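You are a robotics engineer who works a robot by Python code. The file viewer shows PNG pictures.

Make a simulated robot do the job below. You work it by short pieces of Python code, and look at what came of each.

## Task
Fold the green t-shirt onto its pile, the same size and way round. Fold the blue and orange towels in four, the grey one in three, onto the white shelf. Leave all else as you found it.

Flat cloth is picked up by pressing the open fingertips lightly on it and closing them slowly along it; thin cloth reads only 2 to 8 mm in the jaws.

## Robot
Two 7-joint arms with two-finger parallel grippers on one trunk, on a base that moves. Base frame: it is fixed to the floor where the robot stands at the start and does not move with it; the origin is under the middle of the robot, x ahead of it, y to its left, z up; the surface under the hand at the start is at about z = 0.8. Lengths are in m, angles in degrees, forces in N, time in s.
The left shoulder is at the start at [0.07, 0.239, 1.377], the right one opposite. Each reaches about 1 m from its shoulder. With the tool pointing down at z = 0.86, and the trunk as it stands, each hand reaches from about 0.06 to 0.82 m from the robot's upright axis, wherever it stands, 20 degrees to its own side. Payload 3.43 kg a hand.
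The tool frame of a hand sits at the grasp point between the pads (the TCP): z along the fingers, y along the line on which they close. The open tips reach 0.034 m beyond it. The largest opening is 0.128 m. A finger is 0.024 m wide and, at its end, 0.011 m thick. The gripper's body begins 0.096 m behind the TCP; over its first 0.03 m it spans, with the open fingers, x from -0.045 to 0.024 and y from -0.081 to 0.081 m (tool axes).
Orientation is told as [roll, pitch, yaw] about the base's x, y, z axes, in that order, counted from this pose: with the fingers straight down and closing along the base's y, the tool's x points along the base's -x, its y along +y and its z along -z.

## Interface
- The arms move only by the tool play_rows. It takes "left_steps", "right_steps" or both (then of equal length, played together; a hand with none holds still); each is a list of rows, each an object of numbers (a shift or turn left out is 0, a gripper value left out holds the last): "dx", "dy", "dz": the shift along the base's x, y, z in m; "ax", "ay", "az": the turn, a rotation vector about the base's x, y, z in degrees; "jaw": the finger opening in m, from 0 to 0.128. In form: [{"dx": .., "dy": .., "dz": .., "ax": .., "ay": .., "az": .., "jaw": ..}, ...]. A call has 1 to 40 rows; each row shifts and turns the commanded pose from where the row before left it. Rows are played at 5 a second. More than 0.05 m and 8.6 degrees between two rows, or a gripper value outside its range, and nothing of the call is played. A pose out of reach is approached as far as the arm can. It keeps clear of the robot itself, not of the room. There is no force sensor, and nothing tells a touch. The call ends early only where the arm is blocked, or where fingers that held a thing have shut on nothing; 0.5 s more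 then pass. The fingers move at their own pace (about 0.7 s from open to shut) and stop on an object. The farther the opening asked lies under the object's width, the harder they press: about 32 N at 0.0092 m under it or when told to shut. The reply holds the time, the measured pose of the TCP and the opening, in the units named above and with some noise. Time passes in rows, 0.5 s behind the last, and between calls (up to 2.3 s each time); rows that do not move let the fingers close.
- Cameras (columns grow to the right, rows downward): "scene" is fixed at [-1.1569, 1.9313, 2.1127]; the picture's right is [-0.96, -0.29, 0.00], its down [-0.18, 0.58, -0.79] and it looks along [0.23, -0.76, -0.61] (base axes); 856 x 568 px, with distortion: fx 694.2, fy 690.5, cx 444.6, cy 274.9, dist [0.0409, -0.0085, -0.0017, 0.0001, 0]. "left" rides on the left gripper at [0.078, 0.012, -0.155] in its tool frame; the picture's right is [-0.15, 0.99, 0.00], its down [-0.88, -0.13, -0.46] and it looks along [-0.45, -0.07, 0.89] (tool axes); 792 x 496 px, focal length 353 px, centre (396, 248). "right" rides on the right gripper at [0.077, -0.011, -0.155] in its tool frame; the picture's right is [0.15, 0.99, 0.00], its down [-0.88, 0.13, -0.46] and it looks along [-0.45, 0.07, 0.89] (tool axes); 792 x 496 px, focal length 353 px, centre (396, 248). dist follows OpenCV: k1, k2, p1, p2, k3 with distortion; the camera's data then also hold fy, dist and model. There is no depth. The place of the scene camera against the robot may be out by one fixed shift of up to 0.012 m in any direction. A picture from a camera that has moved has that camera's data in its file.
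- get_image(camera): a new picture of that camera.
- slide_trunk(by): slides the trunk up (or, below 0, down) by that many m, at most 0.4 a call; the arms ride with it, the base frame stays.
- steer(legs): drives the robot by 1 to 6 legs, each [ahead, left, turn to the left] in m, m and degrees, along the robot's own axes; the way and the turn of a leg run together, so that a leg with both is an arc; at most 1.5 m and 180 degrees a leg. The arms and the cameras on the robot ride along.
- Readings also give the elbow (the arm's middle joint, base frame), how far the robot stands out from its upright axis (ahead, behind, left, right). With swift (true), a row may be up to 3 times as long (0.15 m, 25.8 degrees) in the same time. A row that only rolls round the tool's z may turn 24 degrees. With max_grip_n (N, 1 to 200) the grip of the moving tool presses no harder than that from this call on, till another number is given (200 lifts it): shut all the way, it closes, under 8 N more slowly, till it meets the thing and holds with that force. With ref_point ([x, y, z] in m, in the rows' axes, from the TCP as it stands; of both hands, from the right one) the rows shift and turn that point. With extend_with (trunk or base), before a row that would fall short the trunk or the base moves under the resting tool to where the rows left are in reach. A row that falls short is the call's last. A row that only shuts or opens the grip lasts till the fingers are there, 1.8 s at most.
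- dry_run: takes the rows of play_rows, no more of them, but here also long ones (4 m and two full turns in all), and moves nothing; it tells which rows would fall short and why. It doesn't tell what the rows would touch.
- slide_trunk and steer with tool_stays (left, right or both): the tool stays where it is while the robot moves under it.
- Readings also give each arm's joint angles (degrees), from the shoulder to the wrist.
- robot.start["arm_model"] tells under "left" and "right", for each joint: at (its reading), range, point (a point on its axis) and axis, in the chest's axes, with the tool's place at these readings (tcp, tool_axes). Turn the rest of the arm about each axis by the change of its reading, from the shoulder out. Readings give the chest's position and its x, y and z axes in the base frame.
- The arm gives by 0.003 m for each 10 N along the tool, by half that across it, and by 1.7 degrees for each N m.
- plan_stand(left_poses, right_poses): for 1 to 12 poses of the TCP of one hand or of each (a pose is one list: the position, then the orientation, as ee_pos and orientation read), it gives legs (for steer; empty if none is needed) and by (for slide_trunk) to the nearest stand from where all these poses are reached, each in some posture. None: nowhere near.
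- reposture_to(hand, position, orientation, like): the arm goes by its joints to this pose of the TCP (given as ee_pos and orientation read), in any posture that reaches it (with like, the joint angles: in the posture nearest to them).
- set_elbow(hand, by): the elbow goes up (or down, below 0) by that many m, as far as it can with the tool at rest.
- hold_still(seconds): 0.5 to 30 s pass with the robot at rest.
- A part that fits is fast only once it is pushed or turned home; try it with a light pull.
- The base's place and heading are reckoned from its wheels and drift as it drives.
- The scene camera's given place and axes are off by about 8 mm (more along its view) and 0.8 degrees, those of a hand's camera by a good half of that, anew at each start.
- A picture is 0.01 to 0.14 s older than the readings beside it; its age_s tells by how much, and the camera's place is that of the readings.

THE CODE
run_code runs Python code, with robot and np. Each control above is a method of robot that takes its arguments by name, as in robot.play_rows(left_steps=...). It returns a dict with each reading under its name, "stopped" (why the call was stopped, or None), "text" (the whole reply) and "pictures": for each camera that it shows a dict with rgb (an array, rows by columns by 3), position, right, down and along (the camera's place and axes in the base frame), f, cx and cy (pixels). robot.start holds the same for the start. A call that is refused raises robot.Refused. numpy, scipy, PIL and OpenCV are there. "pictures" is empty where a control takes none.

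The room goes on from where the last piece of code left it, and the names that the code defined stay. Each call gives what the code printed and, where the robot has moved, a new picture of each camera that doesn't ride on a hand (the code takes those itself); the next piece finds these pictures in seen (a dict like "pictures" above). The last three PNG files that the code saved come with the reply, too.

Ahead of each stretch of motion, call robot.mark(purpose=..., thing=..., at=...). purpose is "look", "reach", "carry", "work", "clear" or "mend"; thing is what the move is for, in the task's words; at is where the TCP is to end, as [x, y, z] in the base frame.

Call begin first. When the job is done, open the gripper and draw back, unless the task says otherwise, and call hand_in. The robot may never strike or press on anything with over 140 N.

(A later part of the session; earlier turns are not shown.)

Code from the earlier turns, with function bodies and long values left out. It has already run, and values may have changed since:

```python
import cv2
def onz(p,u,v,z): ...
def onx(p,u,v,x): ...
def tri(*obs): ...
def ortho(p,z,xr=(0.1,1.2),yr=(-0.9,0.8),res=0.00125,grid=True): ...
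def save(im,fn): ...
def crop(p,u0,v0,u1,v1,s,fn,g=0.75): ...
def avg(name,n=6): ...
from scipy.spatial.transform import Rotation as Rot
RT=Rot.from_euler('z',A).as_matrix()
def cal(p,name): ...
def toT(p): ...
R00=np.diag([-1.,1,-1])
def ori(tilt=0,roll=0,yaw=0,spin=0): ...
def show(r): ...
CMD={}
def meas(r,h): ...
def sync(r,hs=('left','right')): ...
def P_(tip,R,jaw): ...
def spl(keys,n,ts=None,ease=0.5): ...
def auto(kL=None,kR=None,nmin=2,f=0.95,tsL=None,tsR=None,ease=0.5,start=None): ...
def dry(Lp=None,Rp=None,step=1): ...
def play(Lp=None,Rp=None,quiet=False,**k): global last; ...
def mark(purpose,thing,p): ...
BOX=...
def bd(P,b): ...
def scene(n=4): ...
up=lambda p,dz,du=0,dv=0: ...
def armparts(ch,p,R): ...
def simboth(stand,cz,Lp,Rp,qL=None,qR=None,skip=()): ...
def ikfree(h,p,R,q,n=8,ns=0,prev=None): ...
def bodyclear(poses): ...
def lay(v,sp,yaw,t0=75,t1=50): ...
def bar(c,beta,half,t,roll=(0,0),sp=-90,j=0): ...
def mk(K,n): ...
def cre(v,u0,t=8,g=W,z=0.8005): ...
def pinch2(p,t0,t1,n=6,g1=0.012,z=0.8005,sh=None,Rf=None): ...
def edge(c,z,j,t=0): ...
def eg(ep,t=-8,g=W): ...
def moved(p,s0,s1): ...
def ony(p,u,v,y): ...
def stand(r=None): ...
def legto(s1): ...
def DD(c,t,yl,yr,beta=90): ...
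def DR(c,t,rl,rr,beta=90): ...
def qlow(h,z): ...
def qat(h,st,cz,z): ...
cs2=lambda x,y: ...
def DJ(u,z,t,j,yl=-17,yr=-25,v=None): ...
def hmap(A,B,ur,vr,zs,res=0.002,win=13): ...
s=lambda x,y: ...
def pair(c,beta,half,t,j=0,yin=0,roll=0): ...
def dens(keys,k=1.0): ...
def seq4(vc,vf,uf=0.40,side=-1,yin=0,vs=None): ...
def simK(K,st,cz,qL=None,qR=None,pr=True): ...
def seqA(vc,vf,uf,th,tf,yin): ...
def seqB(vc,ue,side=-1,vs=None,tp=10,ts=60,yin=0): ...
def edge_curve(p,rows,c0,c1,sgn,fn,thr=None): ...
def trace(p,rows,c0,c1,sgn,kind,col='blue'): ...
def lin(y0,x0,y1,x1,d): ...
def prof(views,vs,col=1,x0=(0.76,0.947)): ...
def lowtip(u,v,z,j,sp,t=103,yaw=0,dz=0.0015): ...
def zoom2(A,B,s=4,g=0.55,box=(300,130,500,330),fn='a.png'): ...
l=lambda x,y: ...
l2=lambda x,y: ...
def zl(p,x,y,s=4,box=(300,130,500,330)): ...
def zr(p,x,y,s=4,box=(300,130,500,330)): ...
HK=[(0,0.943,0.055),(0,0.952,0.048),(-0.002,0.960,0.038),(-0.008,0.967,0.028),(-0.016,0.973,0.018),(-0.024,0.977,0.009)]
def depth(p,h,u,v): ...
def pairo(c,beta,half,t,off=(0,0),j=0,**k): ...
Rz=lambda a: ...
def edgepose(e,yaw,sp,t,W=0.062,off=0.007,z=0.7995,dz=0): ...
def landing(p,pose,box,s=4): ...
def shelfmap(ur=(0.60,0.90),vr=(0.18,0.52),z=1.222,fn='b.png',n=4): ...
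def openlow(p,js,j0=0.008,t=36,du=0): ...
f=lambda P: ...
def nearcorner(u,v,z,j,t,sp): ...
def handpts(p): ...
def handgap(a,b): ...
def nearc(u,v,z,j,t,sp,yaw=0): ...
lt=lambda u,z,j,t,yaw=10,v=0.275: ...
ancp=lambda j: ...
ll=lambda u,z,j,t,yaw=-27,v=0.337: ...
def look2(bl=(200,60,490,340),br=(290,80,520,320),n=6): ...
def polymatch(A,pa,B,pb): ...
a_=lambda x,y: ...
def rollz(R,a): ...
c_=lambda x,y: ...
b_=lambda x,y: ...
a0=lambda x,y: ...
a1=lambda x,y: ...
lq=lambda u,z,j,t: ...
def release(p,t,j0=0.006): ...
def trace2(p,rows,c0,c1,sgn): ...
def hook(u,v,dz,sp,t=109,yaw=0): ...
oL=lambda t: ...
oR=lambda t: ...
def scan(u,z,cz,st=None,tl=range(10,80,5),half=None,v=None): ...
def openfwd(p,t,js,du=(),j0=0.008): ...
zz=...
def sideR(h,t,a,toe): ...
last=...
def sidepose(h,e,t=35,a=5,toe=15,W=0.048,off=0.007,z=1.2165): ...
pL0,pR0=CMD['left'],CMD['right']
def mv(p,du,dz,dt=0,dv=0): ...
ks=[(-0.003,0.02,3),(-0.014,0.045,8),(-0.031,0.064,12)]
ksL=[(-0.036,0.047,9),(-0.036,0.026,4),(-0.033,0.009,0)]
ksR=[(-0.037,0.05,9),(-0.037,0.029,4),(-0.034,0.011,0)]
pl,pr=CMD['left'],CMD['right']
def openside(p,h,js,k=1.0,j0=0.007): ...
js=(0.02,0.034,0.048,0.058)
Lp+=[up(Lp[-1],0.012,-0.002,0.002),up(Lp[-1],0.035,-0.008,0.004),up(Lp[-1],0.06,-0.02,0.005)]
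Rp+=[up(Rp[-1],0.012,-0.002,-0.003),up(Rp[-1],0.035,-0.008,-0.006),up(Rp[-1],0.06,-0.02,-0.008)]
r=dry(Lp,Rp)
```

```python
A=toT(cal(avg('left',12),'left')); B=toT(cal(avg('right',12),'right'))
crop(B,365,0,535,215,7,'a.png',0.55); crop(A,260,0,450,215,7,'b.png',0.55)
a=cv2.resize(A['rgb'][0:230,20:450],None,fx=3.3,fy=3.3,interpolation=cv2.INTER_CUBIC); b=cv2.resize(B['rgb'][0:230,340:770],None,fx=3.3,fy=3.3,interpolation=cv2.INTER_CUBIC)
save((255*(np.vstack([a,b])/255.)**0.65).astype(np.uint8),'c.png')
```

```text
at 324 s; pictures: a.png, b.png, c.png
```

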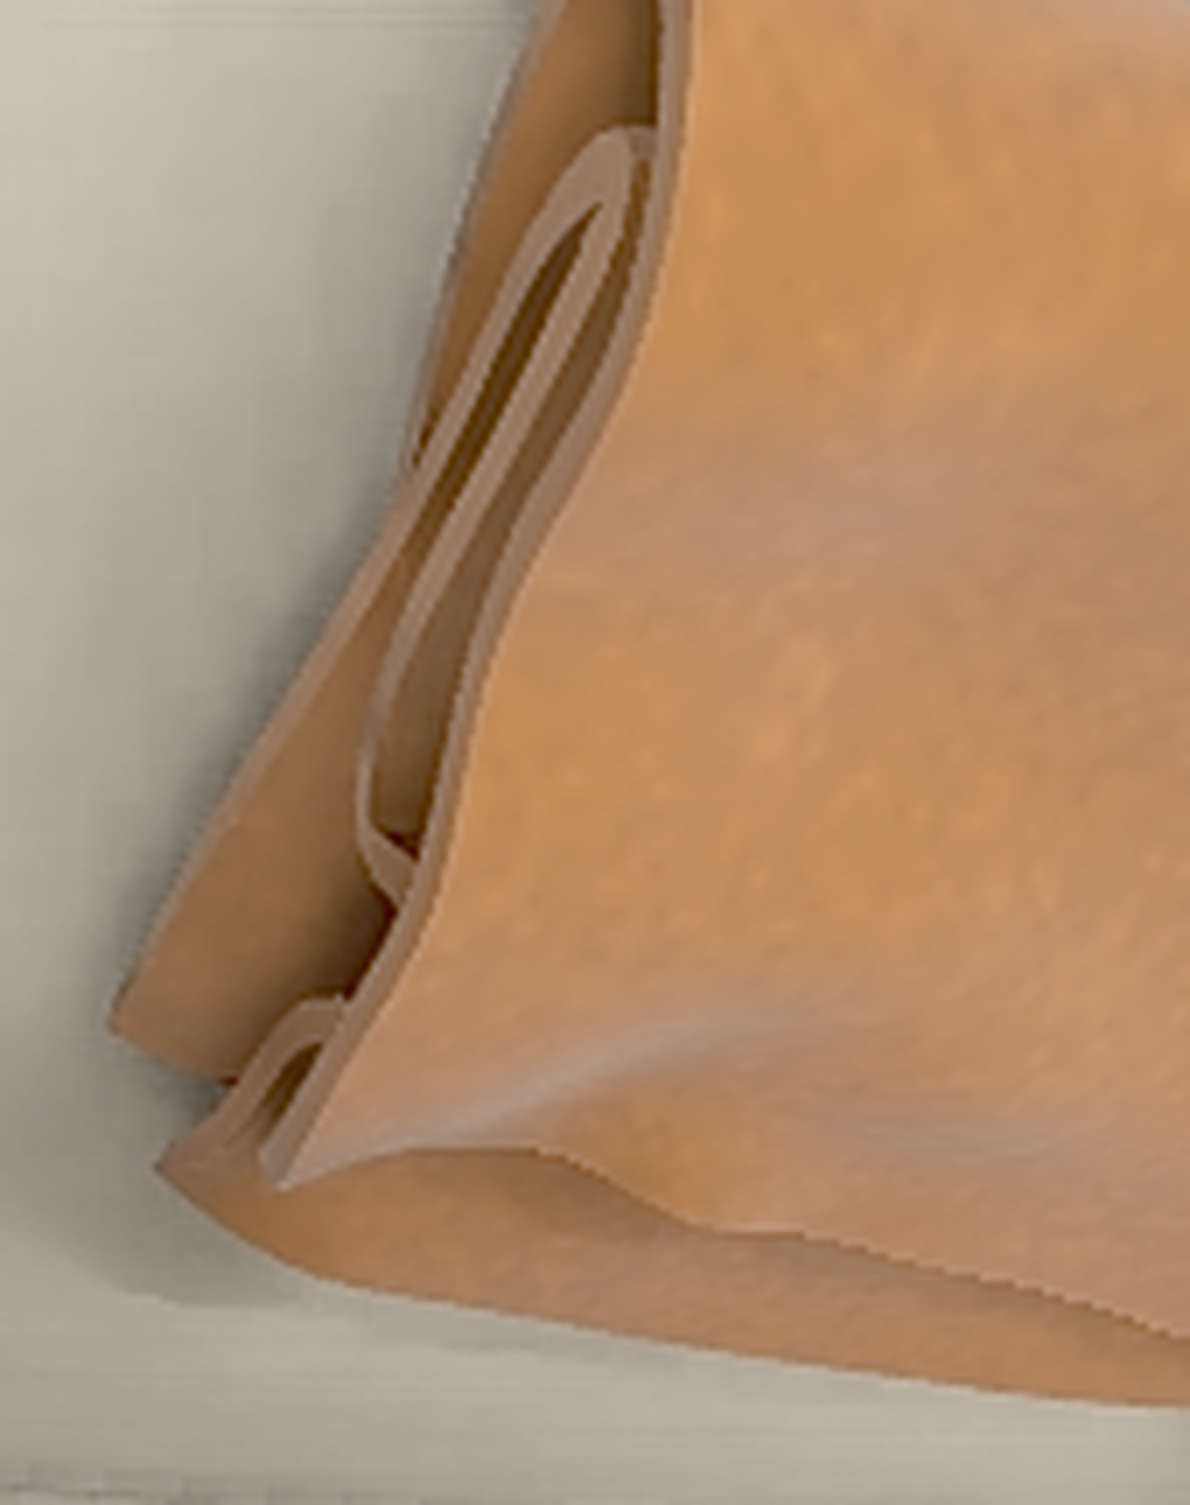

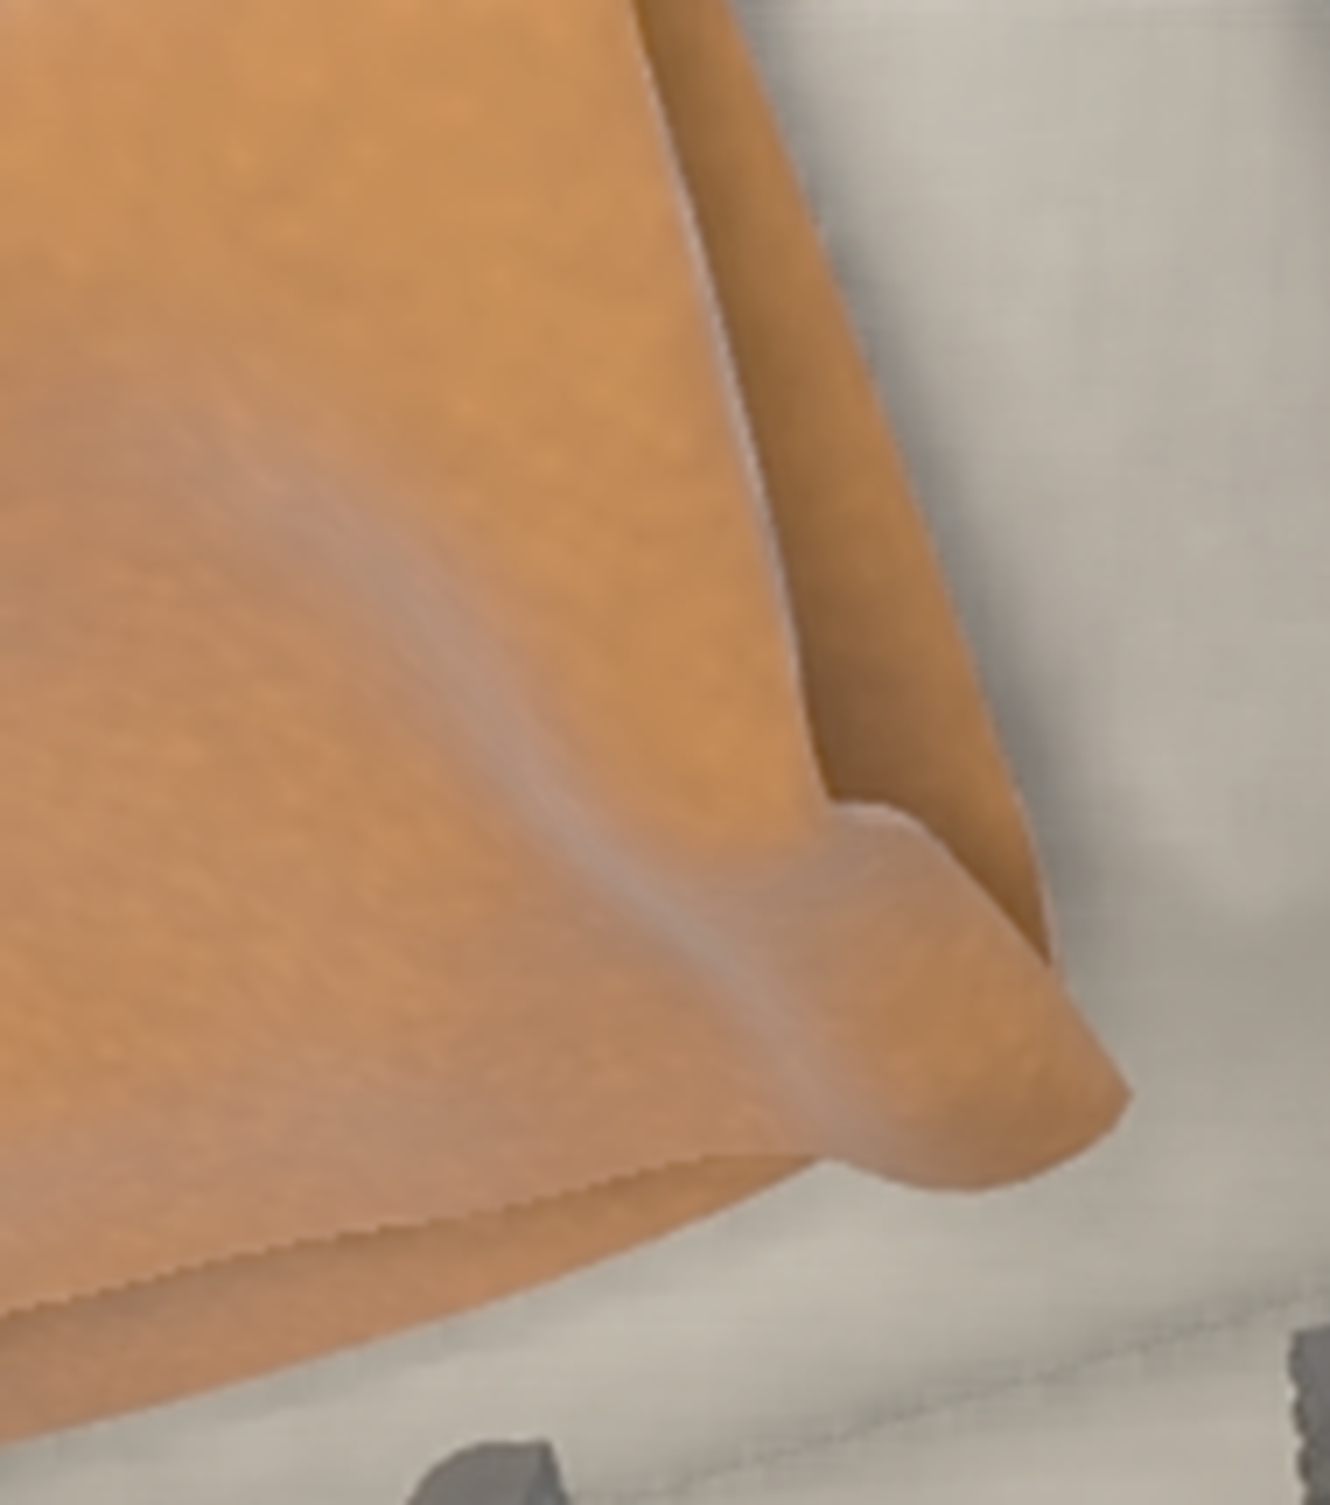

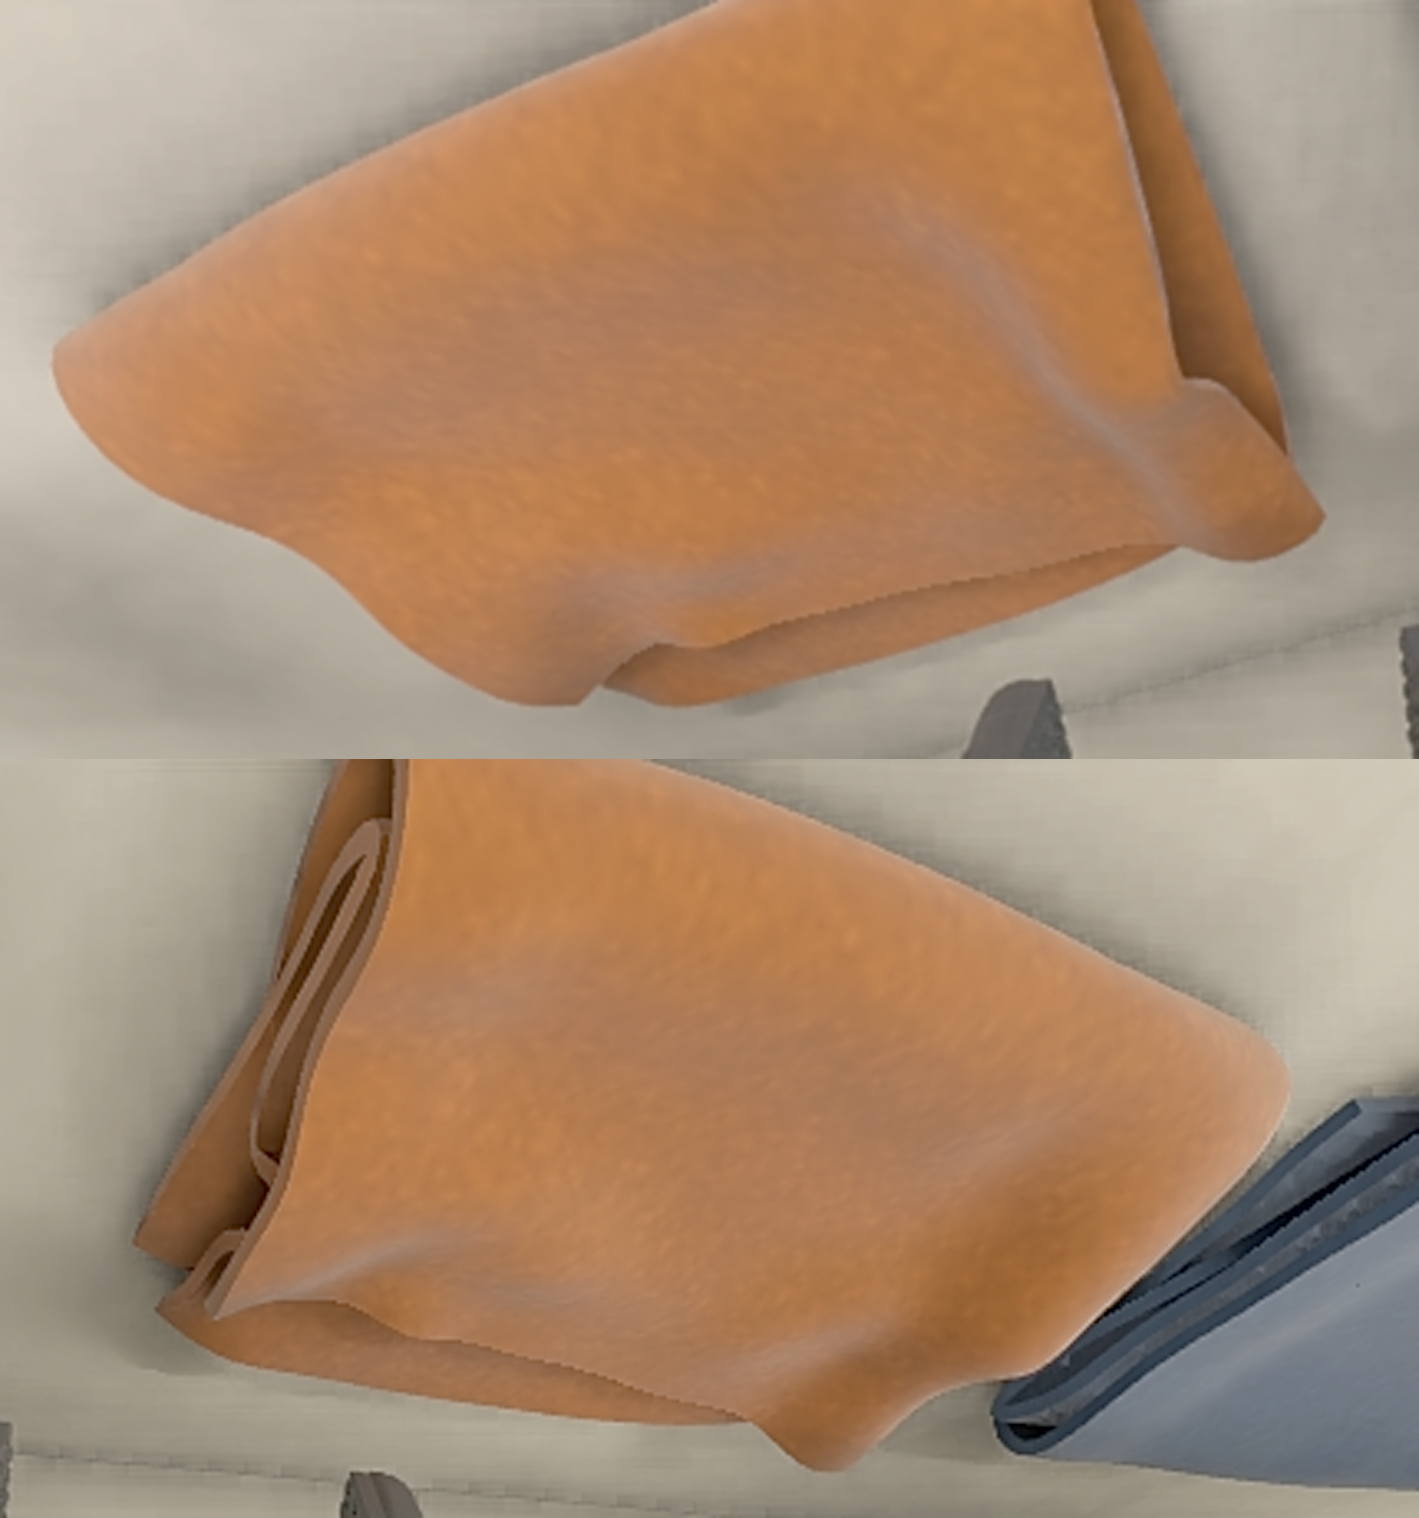

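```python
print('L4 corner',tri((A,195,214),(B,406,169)))
print('hump L',tri((A,378,115),(B,655,185)))
print('tube tip',tri((A,400,169),(B,591,215)))
print('tube outer',tri((A,421,157),(B,600,211)))
print('fold R top',tri((A,37,108),(B,462,0)))
print('L4 dip',tri((A,220,195),(B,440,164)))
for z in (1.225,1.235,1.245): print(z,'L3c',onz(B,387,167,z).round(3),'L2c',onz(B,380.5,146.5,z).round(3),'L3 mid',onz(B,520,200,z).round(3),onz(A,290,197,z).round(3),'inner fold',onz(B,455,19,z).round(3))
# plane sweep for the top surface
def sweep(A,B,ur=(0.68,0.87),vr=(-0.07,0.18),zs=np.arange(1.215,1.285,0.002),res=0.001,win=25):
    best=None;cs=[]
    for z in zs:
        a=ortho(A,z,ur,vr,res,False).astype(np.float32).mean(2); b=ortho(B,z,ur,vr,res,False).astype(np.float32).mean(2)
        hp=lambda x:cv2.GaussianBlur(x,(0,0),0.8)-cv2.GaussianBlur(x,(0,0),3)
        a,b=hp(a),hp(b); bl=lambda x:cv2.GaussianBlur(x,(0,0),win/4)
        cs.append(bl(a*b)/np.sqrt(bl(a*a)*bl(b*b)+1e-6))
    cs=np.array(cs); return zs[cs.argmax(0)],cs.max(0)
Z,C=sweep(A,B)
im=cv2.applyColorMap(np.clip((Z-1.215)/0.07*255,0,255).astype(np.uint8),cv2.COLORMAP_JET)[...,::-1].copy(); im[C<0.3]//=4
save(cv2.resize(im,None,fx=4,fy=4,interpolation=cv2.INTER_NEAREST),'a.png')
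print(np.round((Z[5::15,10::20]-1.217)*1000).astype(int))
```

```text
L4 corner (array([ 0.8019, -0.0412,  1.2505]), [0.0008, 0.0008])
hump L (array([0.7727, 0.1539, 1.2589]), [0.0005, 0.0005])
tube tip (array([0.8273, 0.1437, 1.2539]), [0.0003, 0.0003])
tube outer (array([0.8301, 0.1598, 1.2464]), [0.0005, 0.0005])
fold R top (array([ 0.6915, -0.0458,  1.2372]), [0.0036, 0.0036])
L4 dip (array([ 0.8019, -0.0136,  1.2405]), [0.0, 0.0])
1.225 L3c [ 0.83  -0.046  1.225] L2c [ 0.809 -0.057  1.225] L3 mid [0.853 0.094 1.225] [0.848 0.021 1.225] inner fold [ 0.71  -0.04   1.225]
1.235 L3c [ 0.819 -0.05   1.235] L2c [ 0.798 -0.06   1.235] L3 mid [0.841 0.083 1.235] [0.837 0.031 1.235] inner fold [ 0.705 -0.044  1.235]
1.245 L3c [ 0.807 -0.053  1.245] L2c [ 0.788 -0.063  1.245] L3 mid [0.828 0.072 1.245] [0.827 0.041 1.245] inner fold [ 0.7   -0.048  1.245]
[[22 24 24 22 22 12 10  8  2  2  6  6]
 [42 30 50 20 20 18 14 14  8 10  8 48]
 [60 34 32 20 20 20 18 18 18 16 24 20]
 [22 34 30 20 20 22 16 26 26 30 22 18]
 [44 22 18 30 28 24 24 26 28 26 26 44]
 [52 22 40 48 38 26 36 42 30 26 26 58]
 [12 64 20 40 24 24 24 46 56 48  8  4]
 [12 64 48 22 22 22 22 44 58 44 52  0]
 [44  8 46 22 22 22 22 22 44  0 66 30]
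 [36 62 44 30 22 50 60 22 -2 24 46 54]
 [56 56 58  2 28 28 28 28 28 36 46 28]
 [56 58 20  0 52 66 54 28 28 54 48 46]
 [56 58 58 54 54 64 54 50 42 38 66 46]]
at 324 s; pictures: a.png
```

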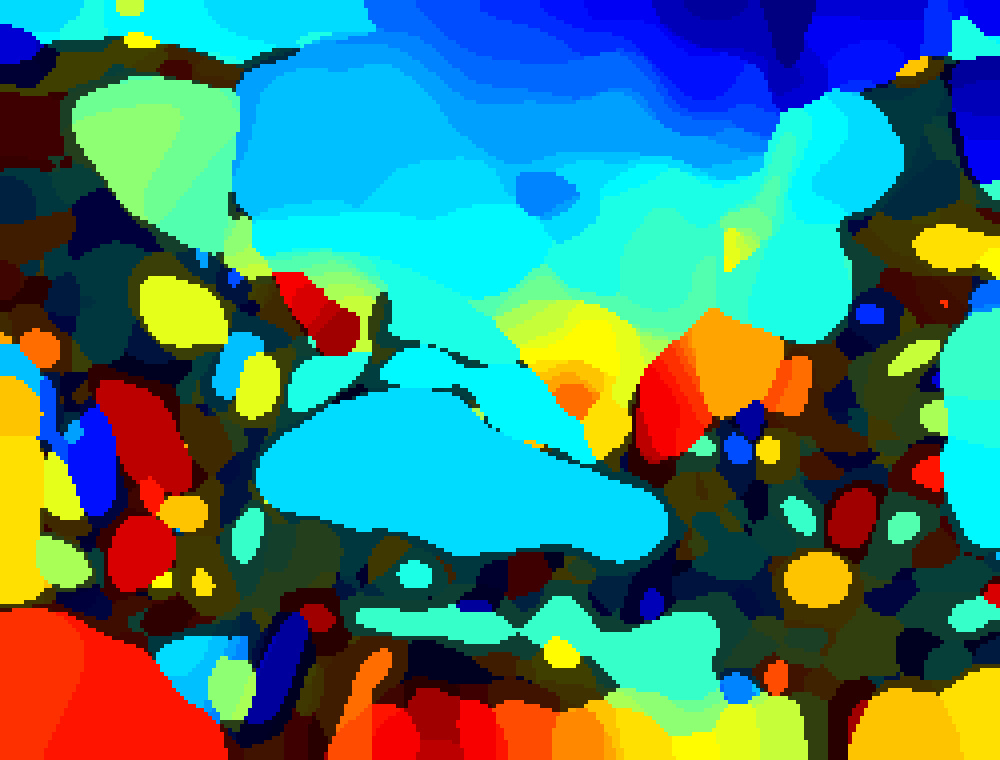

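```python
BOX['wtow']=([0.74,-0.335,0.935],[0.8,-0.09,1.16]); BOX['orange']=([0.685,-0.06,1.217],[0.84,0.43,1.26]); BOX['pile']=([0.525,-0.712,0.8],[0.812,-0.355,0.87])
print(HK)
vg=-0.21; hg=0.115
def chain(K,n=4):
    L=[];R_=[]
    for a,b in zip(K,K[1:]):
        L+=spl([a[0],b[0]],n,ease=0); R_+=spl([a[1],b[1]],n,ease=0)
    return L,R_
K1=[pair((0.595,vg,1.065),90,0.108,88,0.05),pair((0.68,vg,0.975),90,0.108,108,0.058),pair((0.77,vg,0.975),90,0.108,108,0.058),pair((0.64,vg,1.01),90,hg,90),pair((0.565,vg,1.08),90,hg,72)]
K2=[pair((0.565,vg,1.41),90,hg,72),pair((0.57,vg,1.56),90,hg,72),pair((0.65,vg,1.675),90,hg,76),pair((0.83,vg,1.66),90,hg,85),pair((0.68,vg,1.49),90,hg,60),pair((0.84,vg,1.37),90,hg,62),pair((0.71,vg,1.26),90,hg,50)]
for st in ((-0.13,-0.10,0),(-0.13,-0.06,0),(-0.13,-0.06,-10),(-0.13,-0.02,-14),(-0.11,-0.06,-10)):
    L,R_=chain(K1); a,b,d=simboth(st,1.09,L,R_,qL=[100,25,-90,95,60,-50,0],qR=[100,25,-90,95,60,-50,0],skip=('wtow',))
    L,R_=chain(K2); a2,b2,d2=simboth(st,1.42,L,R_,qL=a[3][-1],qR=b[3][-1],skip=('wtow',))
    print(st,a[:2],b[:2],d,'elbR',b[2][:,1,1].min().round(3),'|',a2[:2],b2[:2],d2,b2[2][:,1,1].min().round(3))
```

```text
[(0, 0.943, 0.055), (0, 0.952, 0.048), (-0.002, 0.96, 0.038), (-0.008, 0.967, 0.028), (-0.016, 0.973, 0.018), (-0.024, 0.977, 0.009)]
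(-0.13, -0.1, 0) ((9, 6, 15), (0.037, 'fore', 'table', 7)) ((12, 4, 15), (-0.011, 'fore', 'pile', 7)) 0.216 elbR -0.65 | ((9, 6, 0), (0.086, 'body', 'orange', 20)) ((14, 4, 0), (0.096, 'body', 'white', 22)) 0.23 -0.647
(-0.13, -0.06, 0) ((7, 6, 15), (0.037, 'fore', 'table', 7)) ((12, 4, 15), (-0.011, 'fore', 'pile', 7)) 0.216 elbR -0.64 | ((8, 6, 1), (0.086, 'body', 'orange', 20)) ((14, 4, 0), (0.096, 'body', 'white', 22)) 0.23 -0.636
(-0.13, -0.06, -10) ((2, 6, 15), (0.037, 'fore', 'table', 7)) ((20, 4, 15), (-0.011, 'fore', 'pile', 7)) 0.216 elbR -0.632 | ((2, 6, 0), (0.086, 'body', 'orange', 20)) ((21, 4, 0), (0.096, 'body', 'white', 22)) 0.23 -0.628
(-0.13, -0.02, -14) ((-11, 6, 15), (0.037, 'fore', 'table', 7)) ((23, 4, 15), (-0.011, 'fore', 'pile', 7)) 0.216 elbR -0.611 | ((2, 6, 0), (0.086, 'body', 'orange', 20)) ((18, 4, 11), (0.096, 'body', 'white', 22)) 0.23 -0.608
(-0.11, -0.06, -10) ((-11, 6, 15), (0.037, 'fore', 'table', 7)) ((16, 4, 15), (-0.011, 'fore', 'pile', 7)) 0.216 elbR -0.637 | ((2, 6, 0), (0.086, 'body', 'orange', 20)) ((18, 4, 0), (0.096, 'body', 'white', 22)) 0.23 -0.634
at 324 s; pictures: none, as the robot has not moved
```

```python
def pairy(c,half,t,yw=0,j=0,du=0):
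    return [P_(np.array(c,float)+[s*du,s*half,0],ori(t,0,yw,-s*90),j) for s in (1,-1)]
def clr(res,poses,names):
    out={}
    for bn in names:
        c=(9,)
        for i,(ch,ps) in enumerate(zip(res[2],poses)):
            for n,(P,rad) in armparts(ch[:3],ch[3],ps[1]).items():
                c=min(c,(round(float(bd(P,BOX[bn]).min()-rad),3),n,i))
        out[bn]=c
    return out
for yw_ in (-10,):
  K1=[pairy((0.595,-0.19,1.065),0.108,88,yw_,0.05),pairy((0.68,-0.2,0.978),0.108,105,yw_,0.058),pairy((0.777,vg,0.972),0.108,106,yw_,0.058),pairy((0.66,-0.19,1.01),hg,88,-6),pairy((0.585,-0.17,1.08),hg,68,-3)]
  K2=[pairy((0.585,-0.17,1.43),hg,68,-3),pairy((0.585,-0.18,1.56),hg,70,-3),pairy((0.66,-0.2,1.675),hg,76,-3),pairy((0.825,-0.22,1.66),hg,86,-3),pairy((0.68,-0.22,1.49),hg,62),pairy((0.84,-0.22,1.37),hg,64),pairy((0.71,-0.22,1.26),hg,50)]
  for st in ((-0.15,-0.06,0),(-0.15,-0.02,0),(-0.15,-0.04,-8),(-0.15,0.0,-8),(-0.15,0.02,-12)):
    L,R_=chain(K1); a,b,d=simboth(st,1.09,L,R_,qL=[100,25,-90,95,60,-50,0],qR=[100,25,-90,95,60,-50,0],skip=('wtow',))
    c=clr(b,R_,('pile','dark','table'))
    L,R_=chain(K2); a2,b2,d2=simboth(st,1.44,L,R_,qL=a[3][-1],qR=b[3][-1],skip=('wtow',))
    print(st,a[:1],b[:1],d,c,'elbR',b[2][-1,1].round(3),b[2][:,1,1].min().round(3),'|',a2[:2],b2[:2],d2)
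```

```text
(-0.15, -0.06, 0) ((19, 6, 15),) ((21, 4, 15),) 0.213 {'pile': (0.02, 'fore', 7), 'dark': (0.002, 'upper', 15), 'table': (0.043, 'fore', 7)} elbR [ 0.23  -0.589  1.128] -0.589 | ((16, 4, 19), (0.085, 'body', 'orange', 20)) ((22, 4, 0), (0.095, 'body', 'white', 22)) 0.23
(-0.15, -0.02, 0) ((17, 6, 15),) ((21, 4, 15),) 0.213 {'pile': (0.022, 'cam', 7), 'dark': (0.01, 'upper', 15), 'table': (0.043, 'fore', 7)} elbR [ 0.201 -0.578  1.129] -0.578 | ((4, 4, 19), (0.085, 'body', 'orange', 20)) ((22, 4, 0), (0.095, 'body', 'white', 22)) 0.23
(-0.15, -0.04, -8) ((13, 6, 15),) ((27, 4, 15),) 0.213 {'pile': (0.022, 'cam', 7), 'dark': (0.009, 'upper', 15), 'table': (0.043, 'fore', 7)} elbR [ 0.195 -0.576  1.134] -0.576 | ((13, 6, 0), (0.085, 'body', 'orange', 20)) ((26, 4, 19), (0.095, 'body', 'white', 22)) 0.23
(-0.15, 0.0, -8) ((12, 6, 15),) ((27, 4, 15),) 0.213 {'pile': (0.022, 'cam', 7), 'dark': (0.02, 'upper', 15), 'table': (0.043, 'fore', 7)} elbR [ 0.168 -0.563  1.136] -0.563 | ((12, 6, 2), (0.085, 'body', 'orange', 20)) ((24, 4, 19), (0.095, 'body', 'white', 22)) 0.23
(-0.15, 0.02, -12) ((9, 6, 15),) ((31, 4, 15),) 0.213 {'pile': (0.022, 'cam', 7), 'dark': (0.031, 'upper', 15), 'table': (0.043, 'fore', 7)} elbR [ 0.145 -0.549  1.141] -0.549 | ((9, 6, 0), (0.085, 'body', 'orange', 20)) ((14, 4, 19), (0.095, 'body', 'white', 22)) 0.23
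at 324 s; pictures: none, as the robot has not moved
```

```python
yw_=-10
for (uc,vc,tt,yy) in ((0.595,-0.15,62,-15),(0.595,-0.12,62,-18),(0.60,-0.12,55,-20)):
  K1=[pairy((0.60,-0.15,1.065),0.108,80,-15,0.05),pairy((0.68,-0.195,0.978),0.108,105,yw_,0.058),pairy((0.777,vg,0.972),0.108,106,yw_,0.058),pairy((0.67,-0.18,1.01),hg,86,-12),pairy((uc,vc,1.08),hg,tt,yy)]
  K2=[pairy((uc,vc,1.43),hg,tt,yy),pairy((0.59,-0.16,1.56),hg,68,-10),pairy((0.66,-0.2,1.675),hg,76,-5),pairy((0.825,-0.22,1.66),hg,86,-3),pairy((0.68,-0.22,1.49),hg,62),pairy((0.84,-0.22,1.37),hg,66),pairy((0.71,-0.22,1.26),hg,50)]
  for st in ((-0.15,-0.05,0),(-0.15,-0.03,-6),(-0.15,0.0,-8)):
    L,R_=chain(K1); a,b,d=simboth(st,1.09,L,R_,qL=[100,25,-90,95,60,-50,0],qR=[100,25,-90,95,60,-50,0],skip=('wtow',))
    c=clr(b,R_,('pile','dark'))
    L,R_=chain(K2); a2,b2,d2=simboth(st,1.44,L,R_,qL=a[3][-1],qR=b[3][-1],skip=('wtow',))
    print((uc,vc,tt,yy),st,a[:1],b[:1],d,c,'elbR',b[2][0,1].round(3),b[2][-1,1].round(3),'|',a2[:1],b2[:1])
```

```text
(0.595, -0.15, 62, -15) (-0.15, -0.05, 0) ((30, 4, 0),) ((16, 6, 15),) 0.21 {'pile': (0.022, 'cam', 7), 'dark': (0.056, 'upper', 14)} elbR [ 0.272 -0.524  1.134] [ 0.273 -0.522  1.141] | ((16, 4, 19),) ((17, 6, 0),)
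(0.595, -0.15, 62, -15) (-0.15, -0.03, -6) ((27, 4, 0),) ((21, 6, 15),) 0.21 {'pile': (0.022, 'cam', 7), 'dark': (0.065, 'upper', 14)} elbR [ 0.243 -0.516  1.13 ] [ 0.244 -0.513  1.143] | ((25, 4, 19),) ((22, 6, 0),)
(0.595, -0.15, 62, -15) (-0.15, 0.0, -8) ((28, 4, 0),) ((25, 6, 15),) 0.21 {'pile': (0.022, 'cam', 7), 'dark': (0.074, 'upper', 14)} elbR [ 0.22  -0.507  1.125] [ 0.221 -0.503  1.144] | ((22, 4, 19),) ((26, 4, 11),)
(0.595, -0.12, 62, -18) (-0.15, -0.05, 0) ((30, 4, 0),) ((11, 6, 15),) 0.21 {'pile': (0.022, 'cam', 7), 'dark': (0.057, 'upper', 0)} elbR [ 0.272 -0.524  1.134] [ 0.295 -0.484  1.139] | ((16, 4, 19),) ((13, 6, 0),)
(0.595, -0.12, 62, -18) (-0.15, -0.03, -6) ((27, 4, 0),) ((15, 6, 15),) 0.21 {'pile': (0.022, 'cam', 7), 'dark': (0.066, 'upper', 0)} elbR [ 0.243 -0.516  1.13 ] [ 0.265 -0.477  1.141] | ((25, 4, 19),) ((18, 6, 0),)
(0.595, -0.12, 62, -18) (-0.15, 0.0, -8) ((27, 4, 15),) ((19, 6, 15),) 0.21 {'pile': (0.022, 'cam', 7), 'dark': (0.075, 'upper', 0)} elbR [ 0.22  -0.507  1.125] [ 0.244 -0.469  1.143] | ((22, 4, 19),) ((21, 6, 0),)
(0.6, -0.12, 55, -20) (-0.15, -0.05, 0) ((30, 4, 0),) ((10, 6, 15),) 0.21 {'pile': (0.022, 'cam', 7), 'dark': (0.057, 'upper', 0)} elbR [ 0.272 -0.524  1.134] [ 0.298 -0.474  1.152] | ((16, 4, 19),) ((13, 6, 0),)
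(0.6, -0.12, 55, -20) (-0.15, -0.03, -6) ((27, 4, 0),) ((15, 6, 15),) 0.21 {'pile': (0.022, 'cam', 7), 'dark': (0.066, 'upper', 0)} elbR [ 0.243 -0.516  1.13 ] [ 0.27  -0.464  1.155] | ((25, 4, 19),) ((17, 6, 0),)
(0.6, -0.12, 55, -20) (-0.15, 0.0, -8) ((28, 4, 0),) ((18, 6, 15),) 0.21 {'pile': (0.022, 'cam', 7), 'dark': (0.075, 'upper', 0)} elbR [ 0.22  -0.507  1.125] [ 0.25  -0.456  1.157] | ((22, 4, 19),) ((21, 6, 0),)
at 324 s; pictures: none, as the robot has not moved
```

```python
s0=stand(); s1=(-0.15,-0.02,-7.0)
H=pairy((0.597,-0.15,1.315),0.112,80,-15,0.055)
b=[moved(p,s1,s0) for p in H]; print([p[0].round(3) for p in b])
kL=[P_((0.745,0.145,1.335),ori(52,0,-12,-45),0.055),b[0]]; kR=[P_((0.745,-0.085,1.33),ori(52,0,0,45),0.055),b[1]]
Lp,Rp=auto(kL,kR,nmin=6,ease=0.3)
hgp=[handgap(x,y) for x,y in zip(Lp,Rp)]; print(len(Lp),hgp)
a_,b_,d=simboth(stand(),1.335,Lp,Rp,skip=('table',)); print(a_[:2],b_[:2],d,b_[2][-1,1].round(3))
r=dry(Lp,Rp); print(legto(s1))
if 'every row' in r['text'] and min(hgp)>0.02 and a_[1][0]>0.02 and b_[1][0]>0.02:
    mark('reach','grey towel',up(H[1],-0.245)); play(Lp,Rp)
    if not last['stopped']:
        last=robot.steer(legs=[legto(s1)]); show(last); sync(last)
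        print(last['right_elbow'] if 'right_elbow' in last else [k for k in last])
        A,B=shelfmap(ur=(0.60,0.92),vr=(-0.42,0.26))
```

```text
[array([0.693, 0.119, 1.315]), array([ 0.72 , -0.103,  1.315])]
14 [0.091, 0.086, 0.082, 0.079, 0.078, 0.078, 0.08, 0.082, 0.087, 0.093, 0.101, 0.11, 0.118, 0.116]
((22, 4, 13), (0.094, 'body', 'white', 13)) ((25, 6, 13), (0.068, 'body', 'white', 13)) 0.217 [ 0.385 -0.392  1.408]
every row is in reach
[-0.09477275547461883, -0.0762091991033481, -6.700000000000001]
stopped None t 326.9
left tipT [0.6942 0.1198 1.3157] ori [80.3, 0.0, -87.4] gap 0.0556 q [111.2, 30.6, -111.4, 123.4, 16.0, -77.0, 16.7] elb [0.38 0.48 1.46]
right tipT [ 0.7196 -0.103   1.3146] ori [-80.2, -0.2, 93.0] gap 0.0552 q [104.7, 32.0, -104.1, 119.0, 18.0, -90.7, 11.9] elb [ 0.39 -0.39  1.42]
baseT [-0.051  0.05 ] -0.3 chest z 1.3353
 err left [0.9 0.5 0.7] [-0.  -0.3 -0.2]
 err right [ 0.1  0.2 -0.4] [ 0.2 -0.2  0.2]
stopped None t 329.0
left tipT [ 0.5995 -0.0377  1.3146] ori [80.5, 0.0, -93.9] gap 0.0556 q [111.1, 30.4, -111.5, 123.5, 15.7, -77.6, 16.8] elb [0.33 0.35 1.46]
right tipT [ 0.5985 -0.2617  1.3139] ori [-80.0, 0.0, 86.2] gap 0.0552 q [104.8, 32.0, -104.0, 119.0, 18.2, -90.8, 11.7] elb [ 0.23 -0.51  1.42]
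baseT [-0.152 -0.019] -6.8 chest z 1.3352
[0.328, -0.456, 1.425]
at 329 s; pictures: scene, a.png
```

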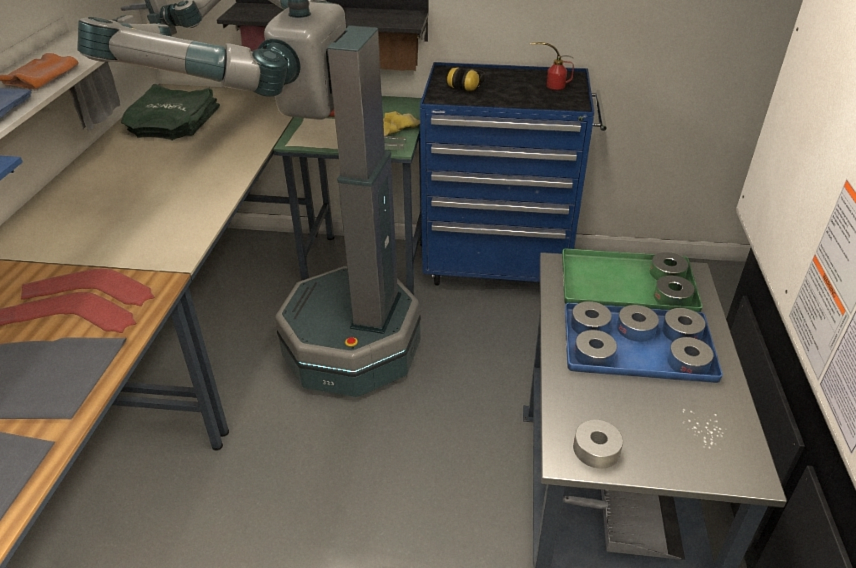

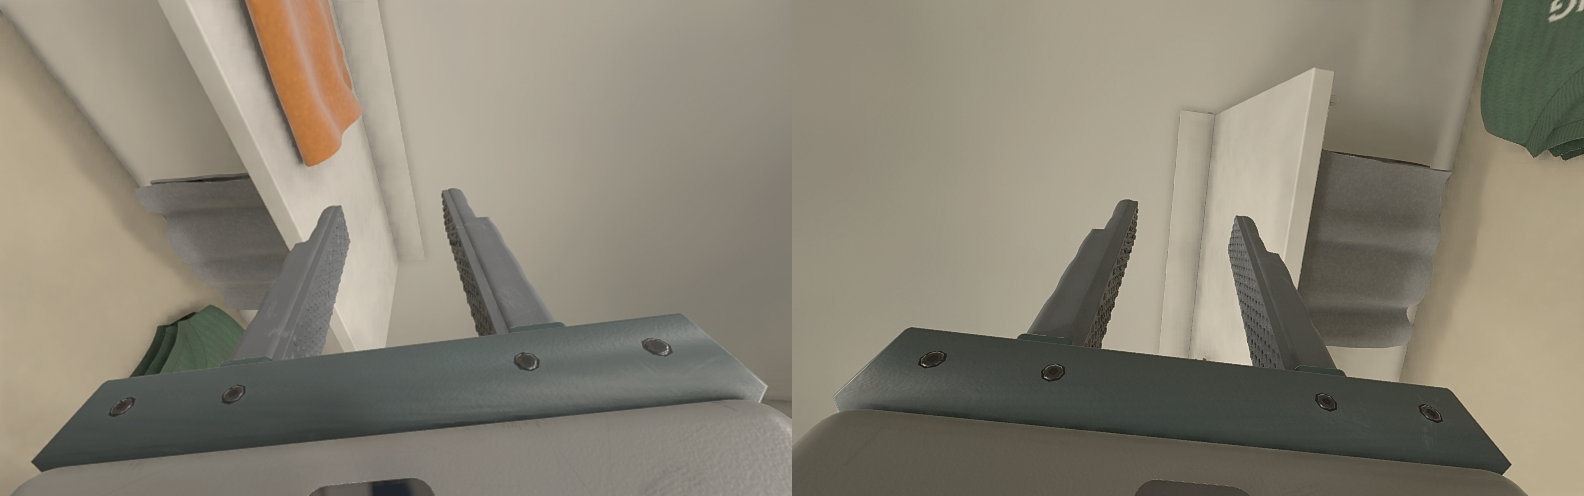

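```python
c1=onz(B,523,68,1.217); c2=onz(B,422,113,1.217); c3=onz(A,290,225,1.217); print(c1.round(3),c2.round(3),c3.round(3))
print('pile',[onz(B,*p,0.85).round(3) for p in ((741,158),(790,158),(692,128))],[onz(A,*p,0.85).round(3) for p in ((210,305),(160,322))])
if c1[0]>0.635:
    last=robot.slide_trunk(by=-0.245); show(last); sync(last)
    if not last['stopped']:
        K=[pairy((0.635,-0.178,1.015),0.111,93,-13,0.057),pairy((0.70,-0.197,0.978),0.109,105,-10,0.058)]
        Lp,Rp=auto([k[0] for k in K],[k[1] for k in K],nmin=6)
        a_,b_,d=simboth(stand(),1.09,Lp,Rp); print(a_[:2],b_[:2],d,clr(b_,Rp,('pile','dark','table')))
        r=dry(Lp,Rp)
        if 'every row' in r['text']:
            mark('reach','grey towel',Rp[-1]); play(Lp,Rp)
            A=toT(cal(avg('left',8),'left')); B=toT(cal(avg('right',8),'right'))
            save((255*(np.hstack([A['rgb'],B['rgb']])/255.)**0.6).astype(np.uint8),'a.png'); zz(A,B)
```

```text
[ 0.657 -0.375  1.217] [ 0.927 -0.379  1.217] [ 0.643 -0.074  1.217]
pile [array([ 0.754, -0.351,  0.85 ]), array([ 0.706, -0.35 ,  0.85 ]), array([ 0.826, -0.393,  0.85 ])] [array([ 0.818, -0.389,  0.85 ]), array([ 0.728, -0.318,  0.85 ])]
stopped None t 332.6
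left tipT [ 0.5987 -0.0382  1.0709] ori [80.5, 0.0, -93.9] gap 0.0556 q [111.0, 30.5, -111.4, 123.3, 15.7, -77.4, 16.7] elb [0.33 0.35 1.22]
right tipT [ 0.5969 -0.262   1.0703] ori [-80.1, -0.1, 86.2] gap 0.0552 q [104.9, 31.9, -104.1, 118.9, 18.3, -90.7, 11.7] elb [ 0.23 -0.51  1.18]
baseT [-0.152 -0.019] -6.8 chest z 1.0901
((24, 4, 0), (0.053, 'fore', 'table', 5)) ((26, 6, 0), (0.034, 'cam', 'pile', 5)) 0.215 {'pile': (0.034, 'cam', 5), 'dark': (0.063, 'upper', 0), 'table': (0.053, 'fore', 5)}
every row is in reach
stopped None t 335.5
left tipT [ 0.701  -0.0871  0.9771] ori [105.0, 0.1, -88.8] gap 0.0584 q [90.1, 15.9, -119.2, 92.4, -22.6, -83.8, 32.5] elb [0.37 0.25 1.07]
right tipT [ 0.7013 -0.3061  0.9767] ori [-104.9, 0.1, 91.2] gap 0.0582 q [88.2, 29.4, -115.9, 92.9, -27.3, -77.9, 32.1] elb [ 0.25 -0.5   1.06]
baseT [-0.152 -0.019] -6.8 chest z 1.0895
 err left [ 1.   0.9 -0.9] [ 0.1 -0.   0.1]
 err right [ 1.3 -0.1 -1.3] [-0.1  0.1  0.1]
at 336 s; pictures: scene, a.png, c.png
```

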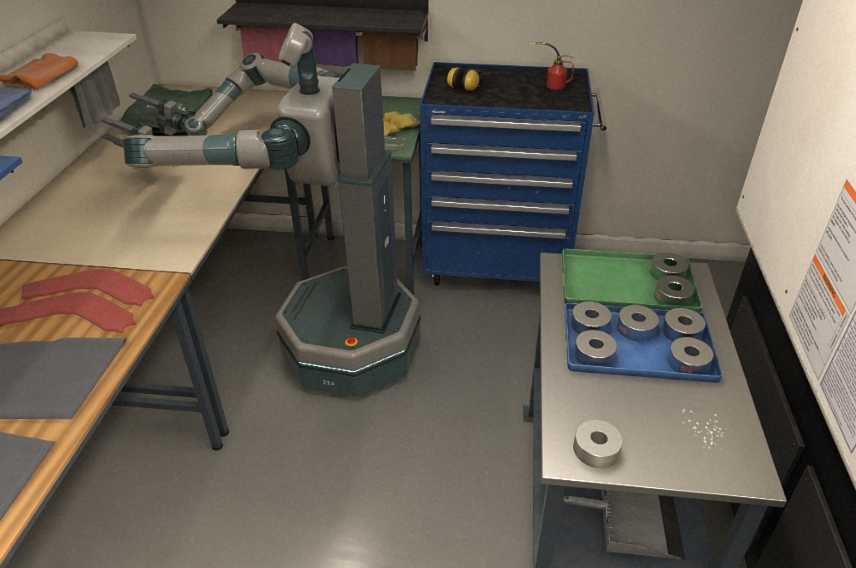

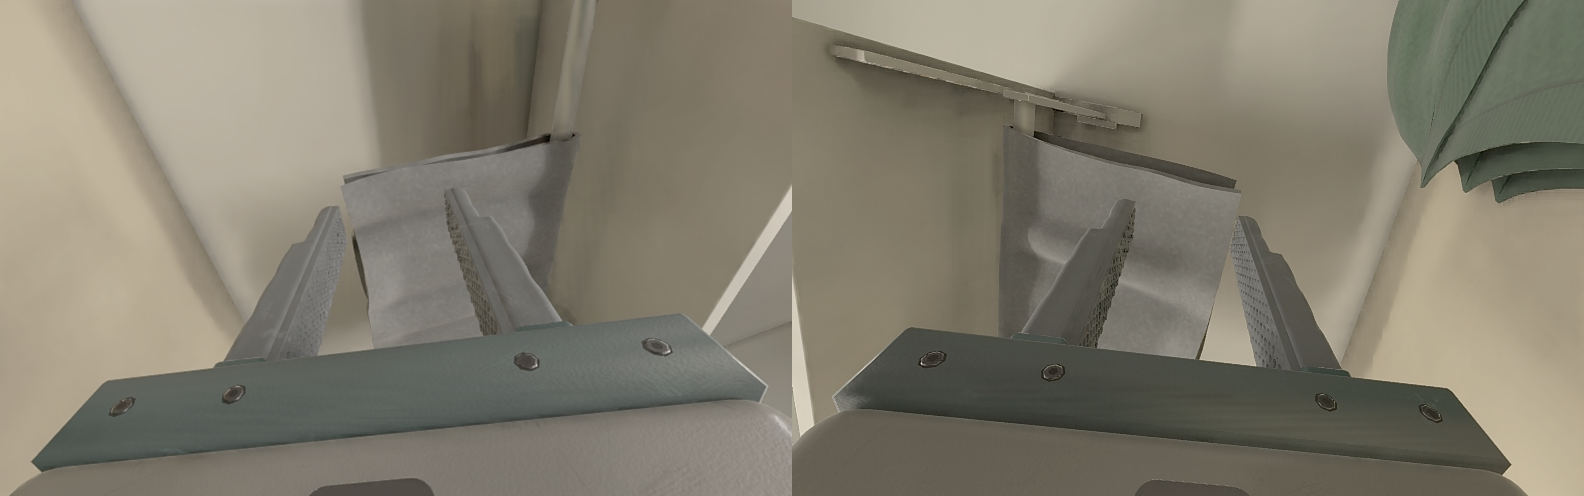

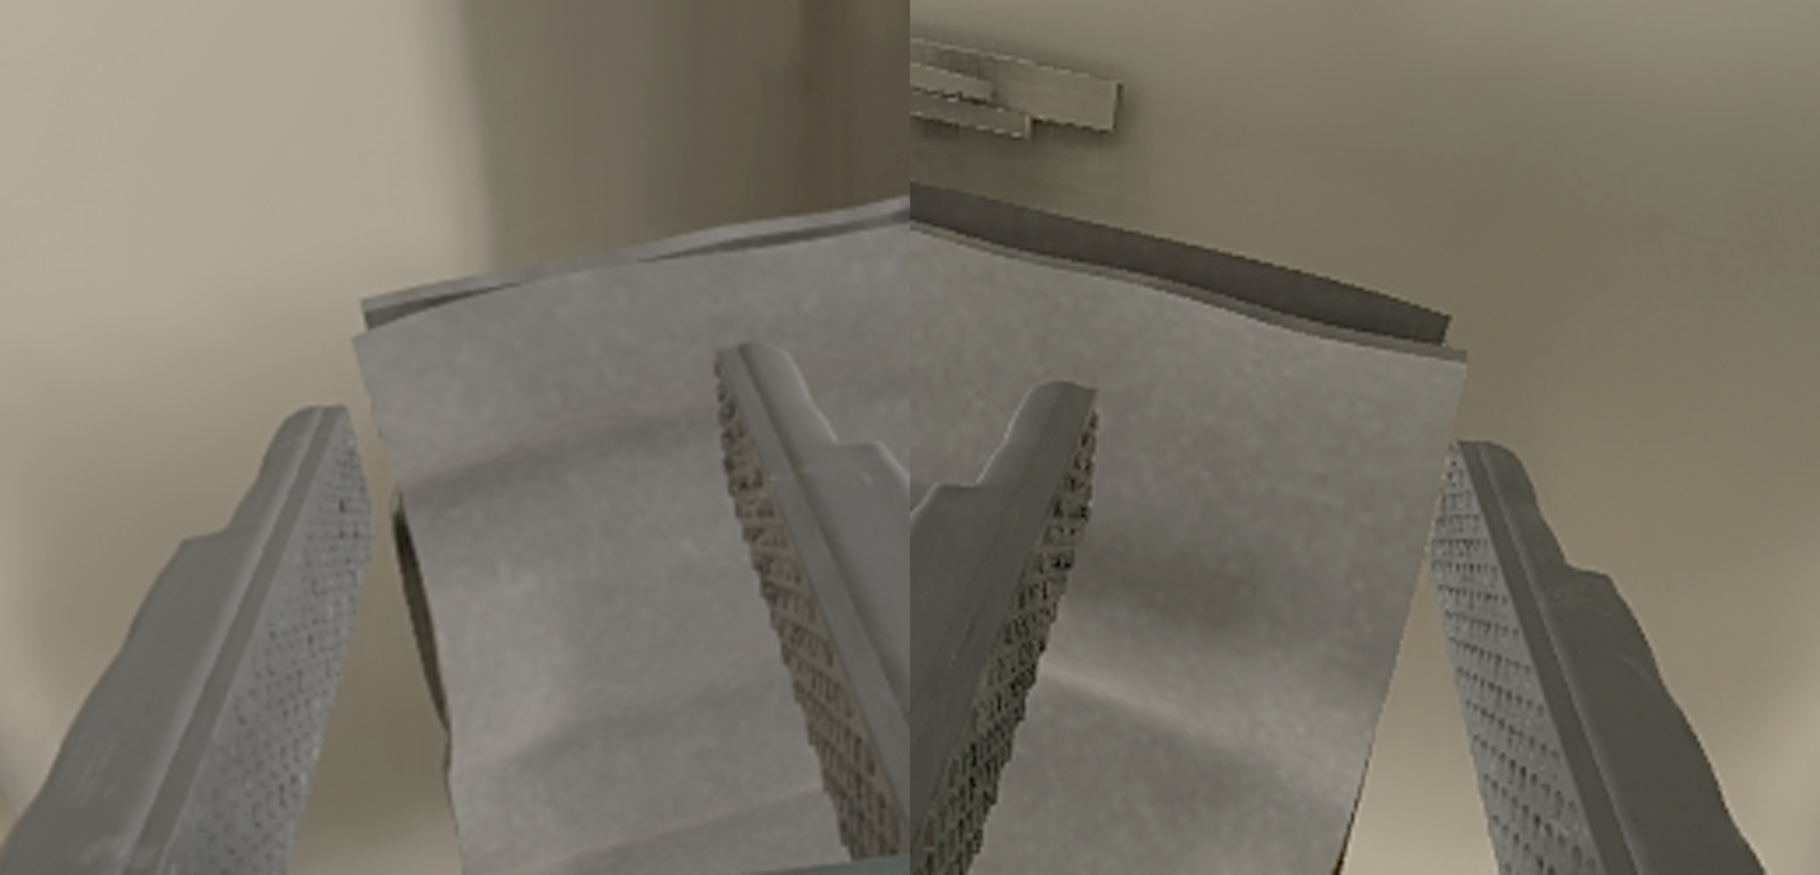

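```python
def recam(p,h,tip0,ori0):
    tip,R,_=meas(last,h); R0=RT.T@Rot.from_euler('xyz',ori0,degrees=True).as_matrix()@R00; M=R0@R.T
    q=dict(p); q['position']=np.array(tip0)+M@(np.array(p['position'])-tip)
    for k in ('right','down','along'): q[k]=M@np.array(p[k])
    return q
A0=recam(A,'left',(0.5990,-0.038,1.315),(80.5,0,-93.9)); B0=recam(B,'right',(0.5977,-0.2618,1.3145),(-80.05,0,86.2))
print('Lfront',tri((A,341.1,187.1),(A0,138,187)),tri((A,341.1,187.1),(B0,618,346)))
print('Lrear',tri((A,342.9,175.7),(A0,151,181)))
print('Rfront',tri((B,448.9,191.7),(B0,659,171)))
print('Rrear',tri((B,444.3,180.6),(B0,638,167)))
for p,px,u in ((A,(341.1,187.1),0.762),(A,(342.9,175.7),0.7765),(B,(448.9,191.7),0.758),(B,(444.3,180.6),0.775)): print(onx(p,*px,u).round(4))
print('pile',[onz(B,*p,z).round(3) for p,z in (((631,188),0.86),((673,192),0.84),((706,202),0.82))], tri((B,631,188),(B0,741,158)))
crop(A,325,160,400,330,7,'a.png',0.5); crop(B,390,160,465,330,7,'b.png',0.5)
```

```text
Lfront (array([ 0.77  , -0.0962,  0.9548]), [0.0009, 0.0009]) (array([ 0.7616, -0.0932,  0.9543]), [0.0, 0.0])
Lrear (array([ 0.7879, -0.0975,  0.9593]), [0.0007, 0.0007])
Rfront (array([ 0.7659, -0.3249,  0.9547]), [0.0003, 0.0003])
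Rrear (array([ 0.7905, -0.3294,  0.9616]), [0.0002, 0.0002])
[ 0.762  -0.0933  0.9543]
[ 0.7765 -0.0916  0.9583]
[ 0.758  -0.3255  0.9541]
[ 0.775  -0.3309  0.9604]
pile [array([ 0.713, -0.353,  0.86 ]), array([ 0.714, -0.355,  0.84 ]), array([ 0.721, -0.354,  0.82 ])] (array([ 0.7602, -0.3527,  0.842 ]), [0.0001, 0.0001])
at 336 s; pictures: a.png, b.png
```

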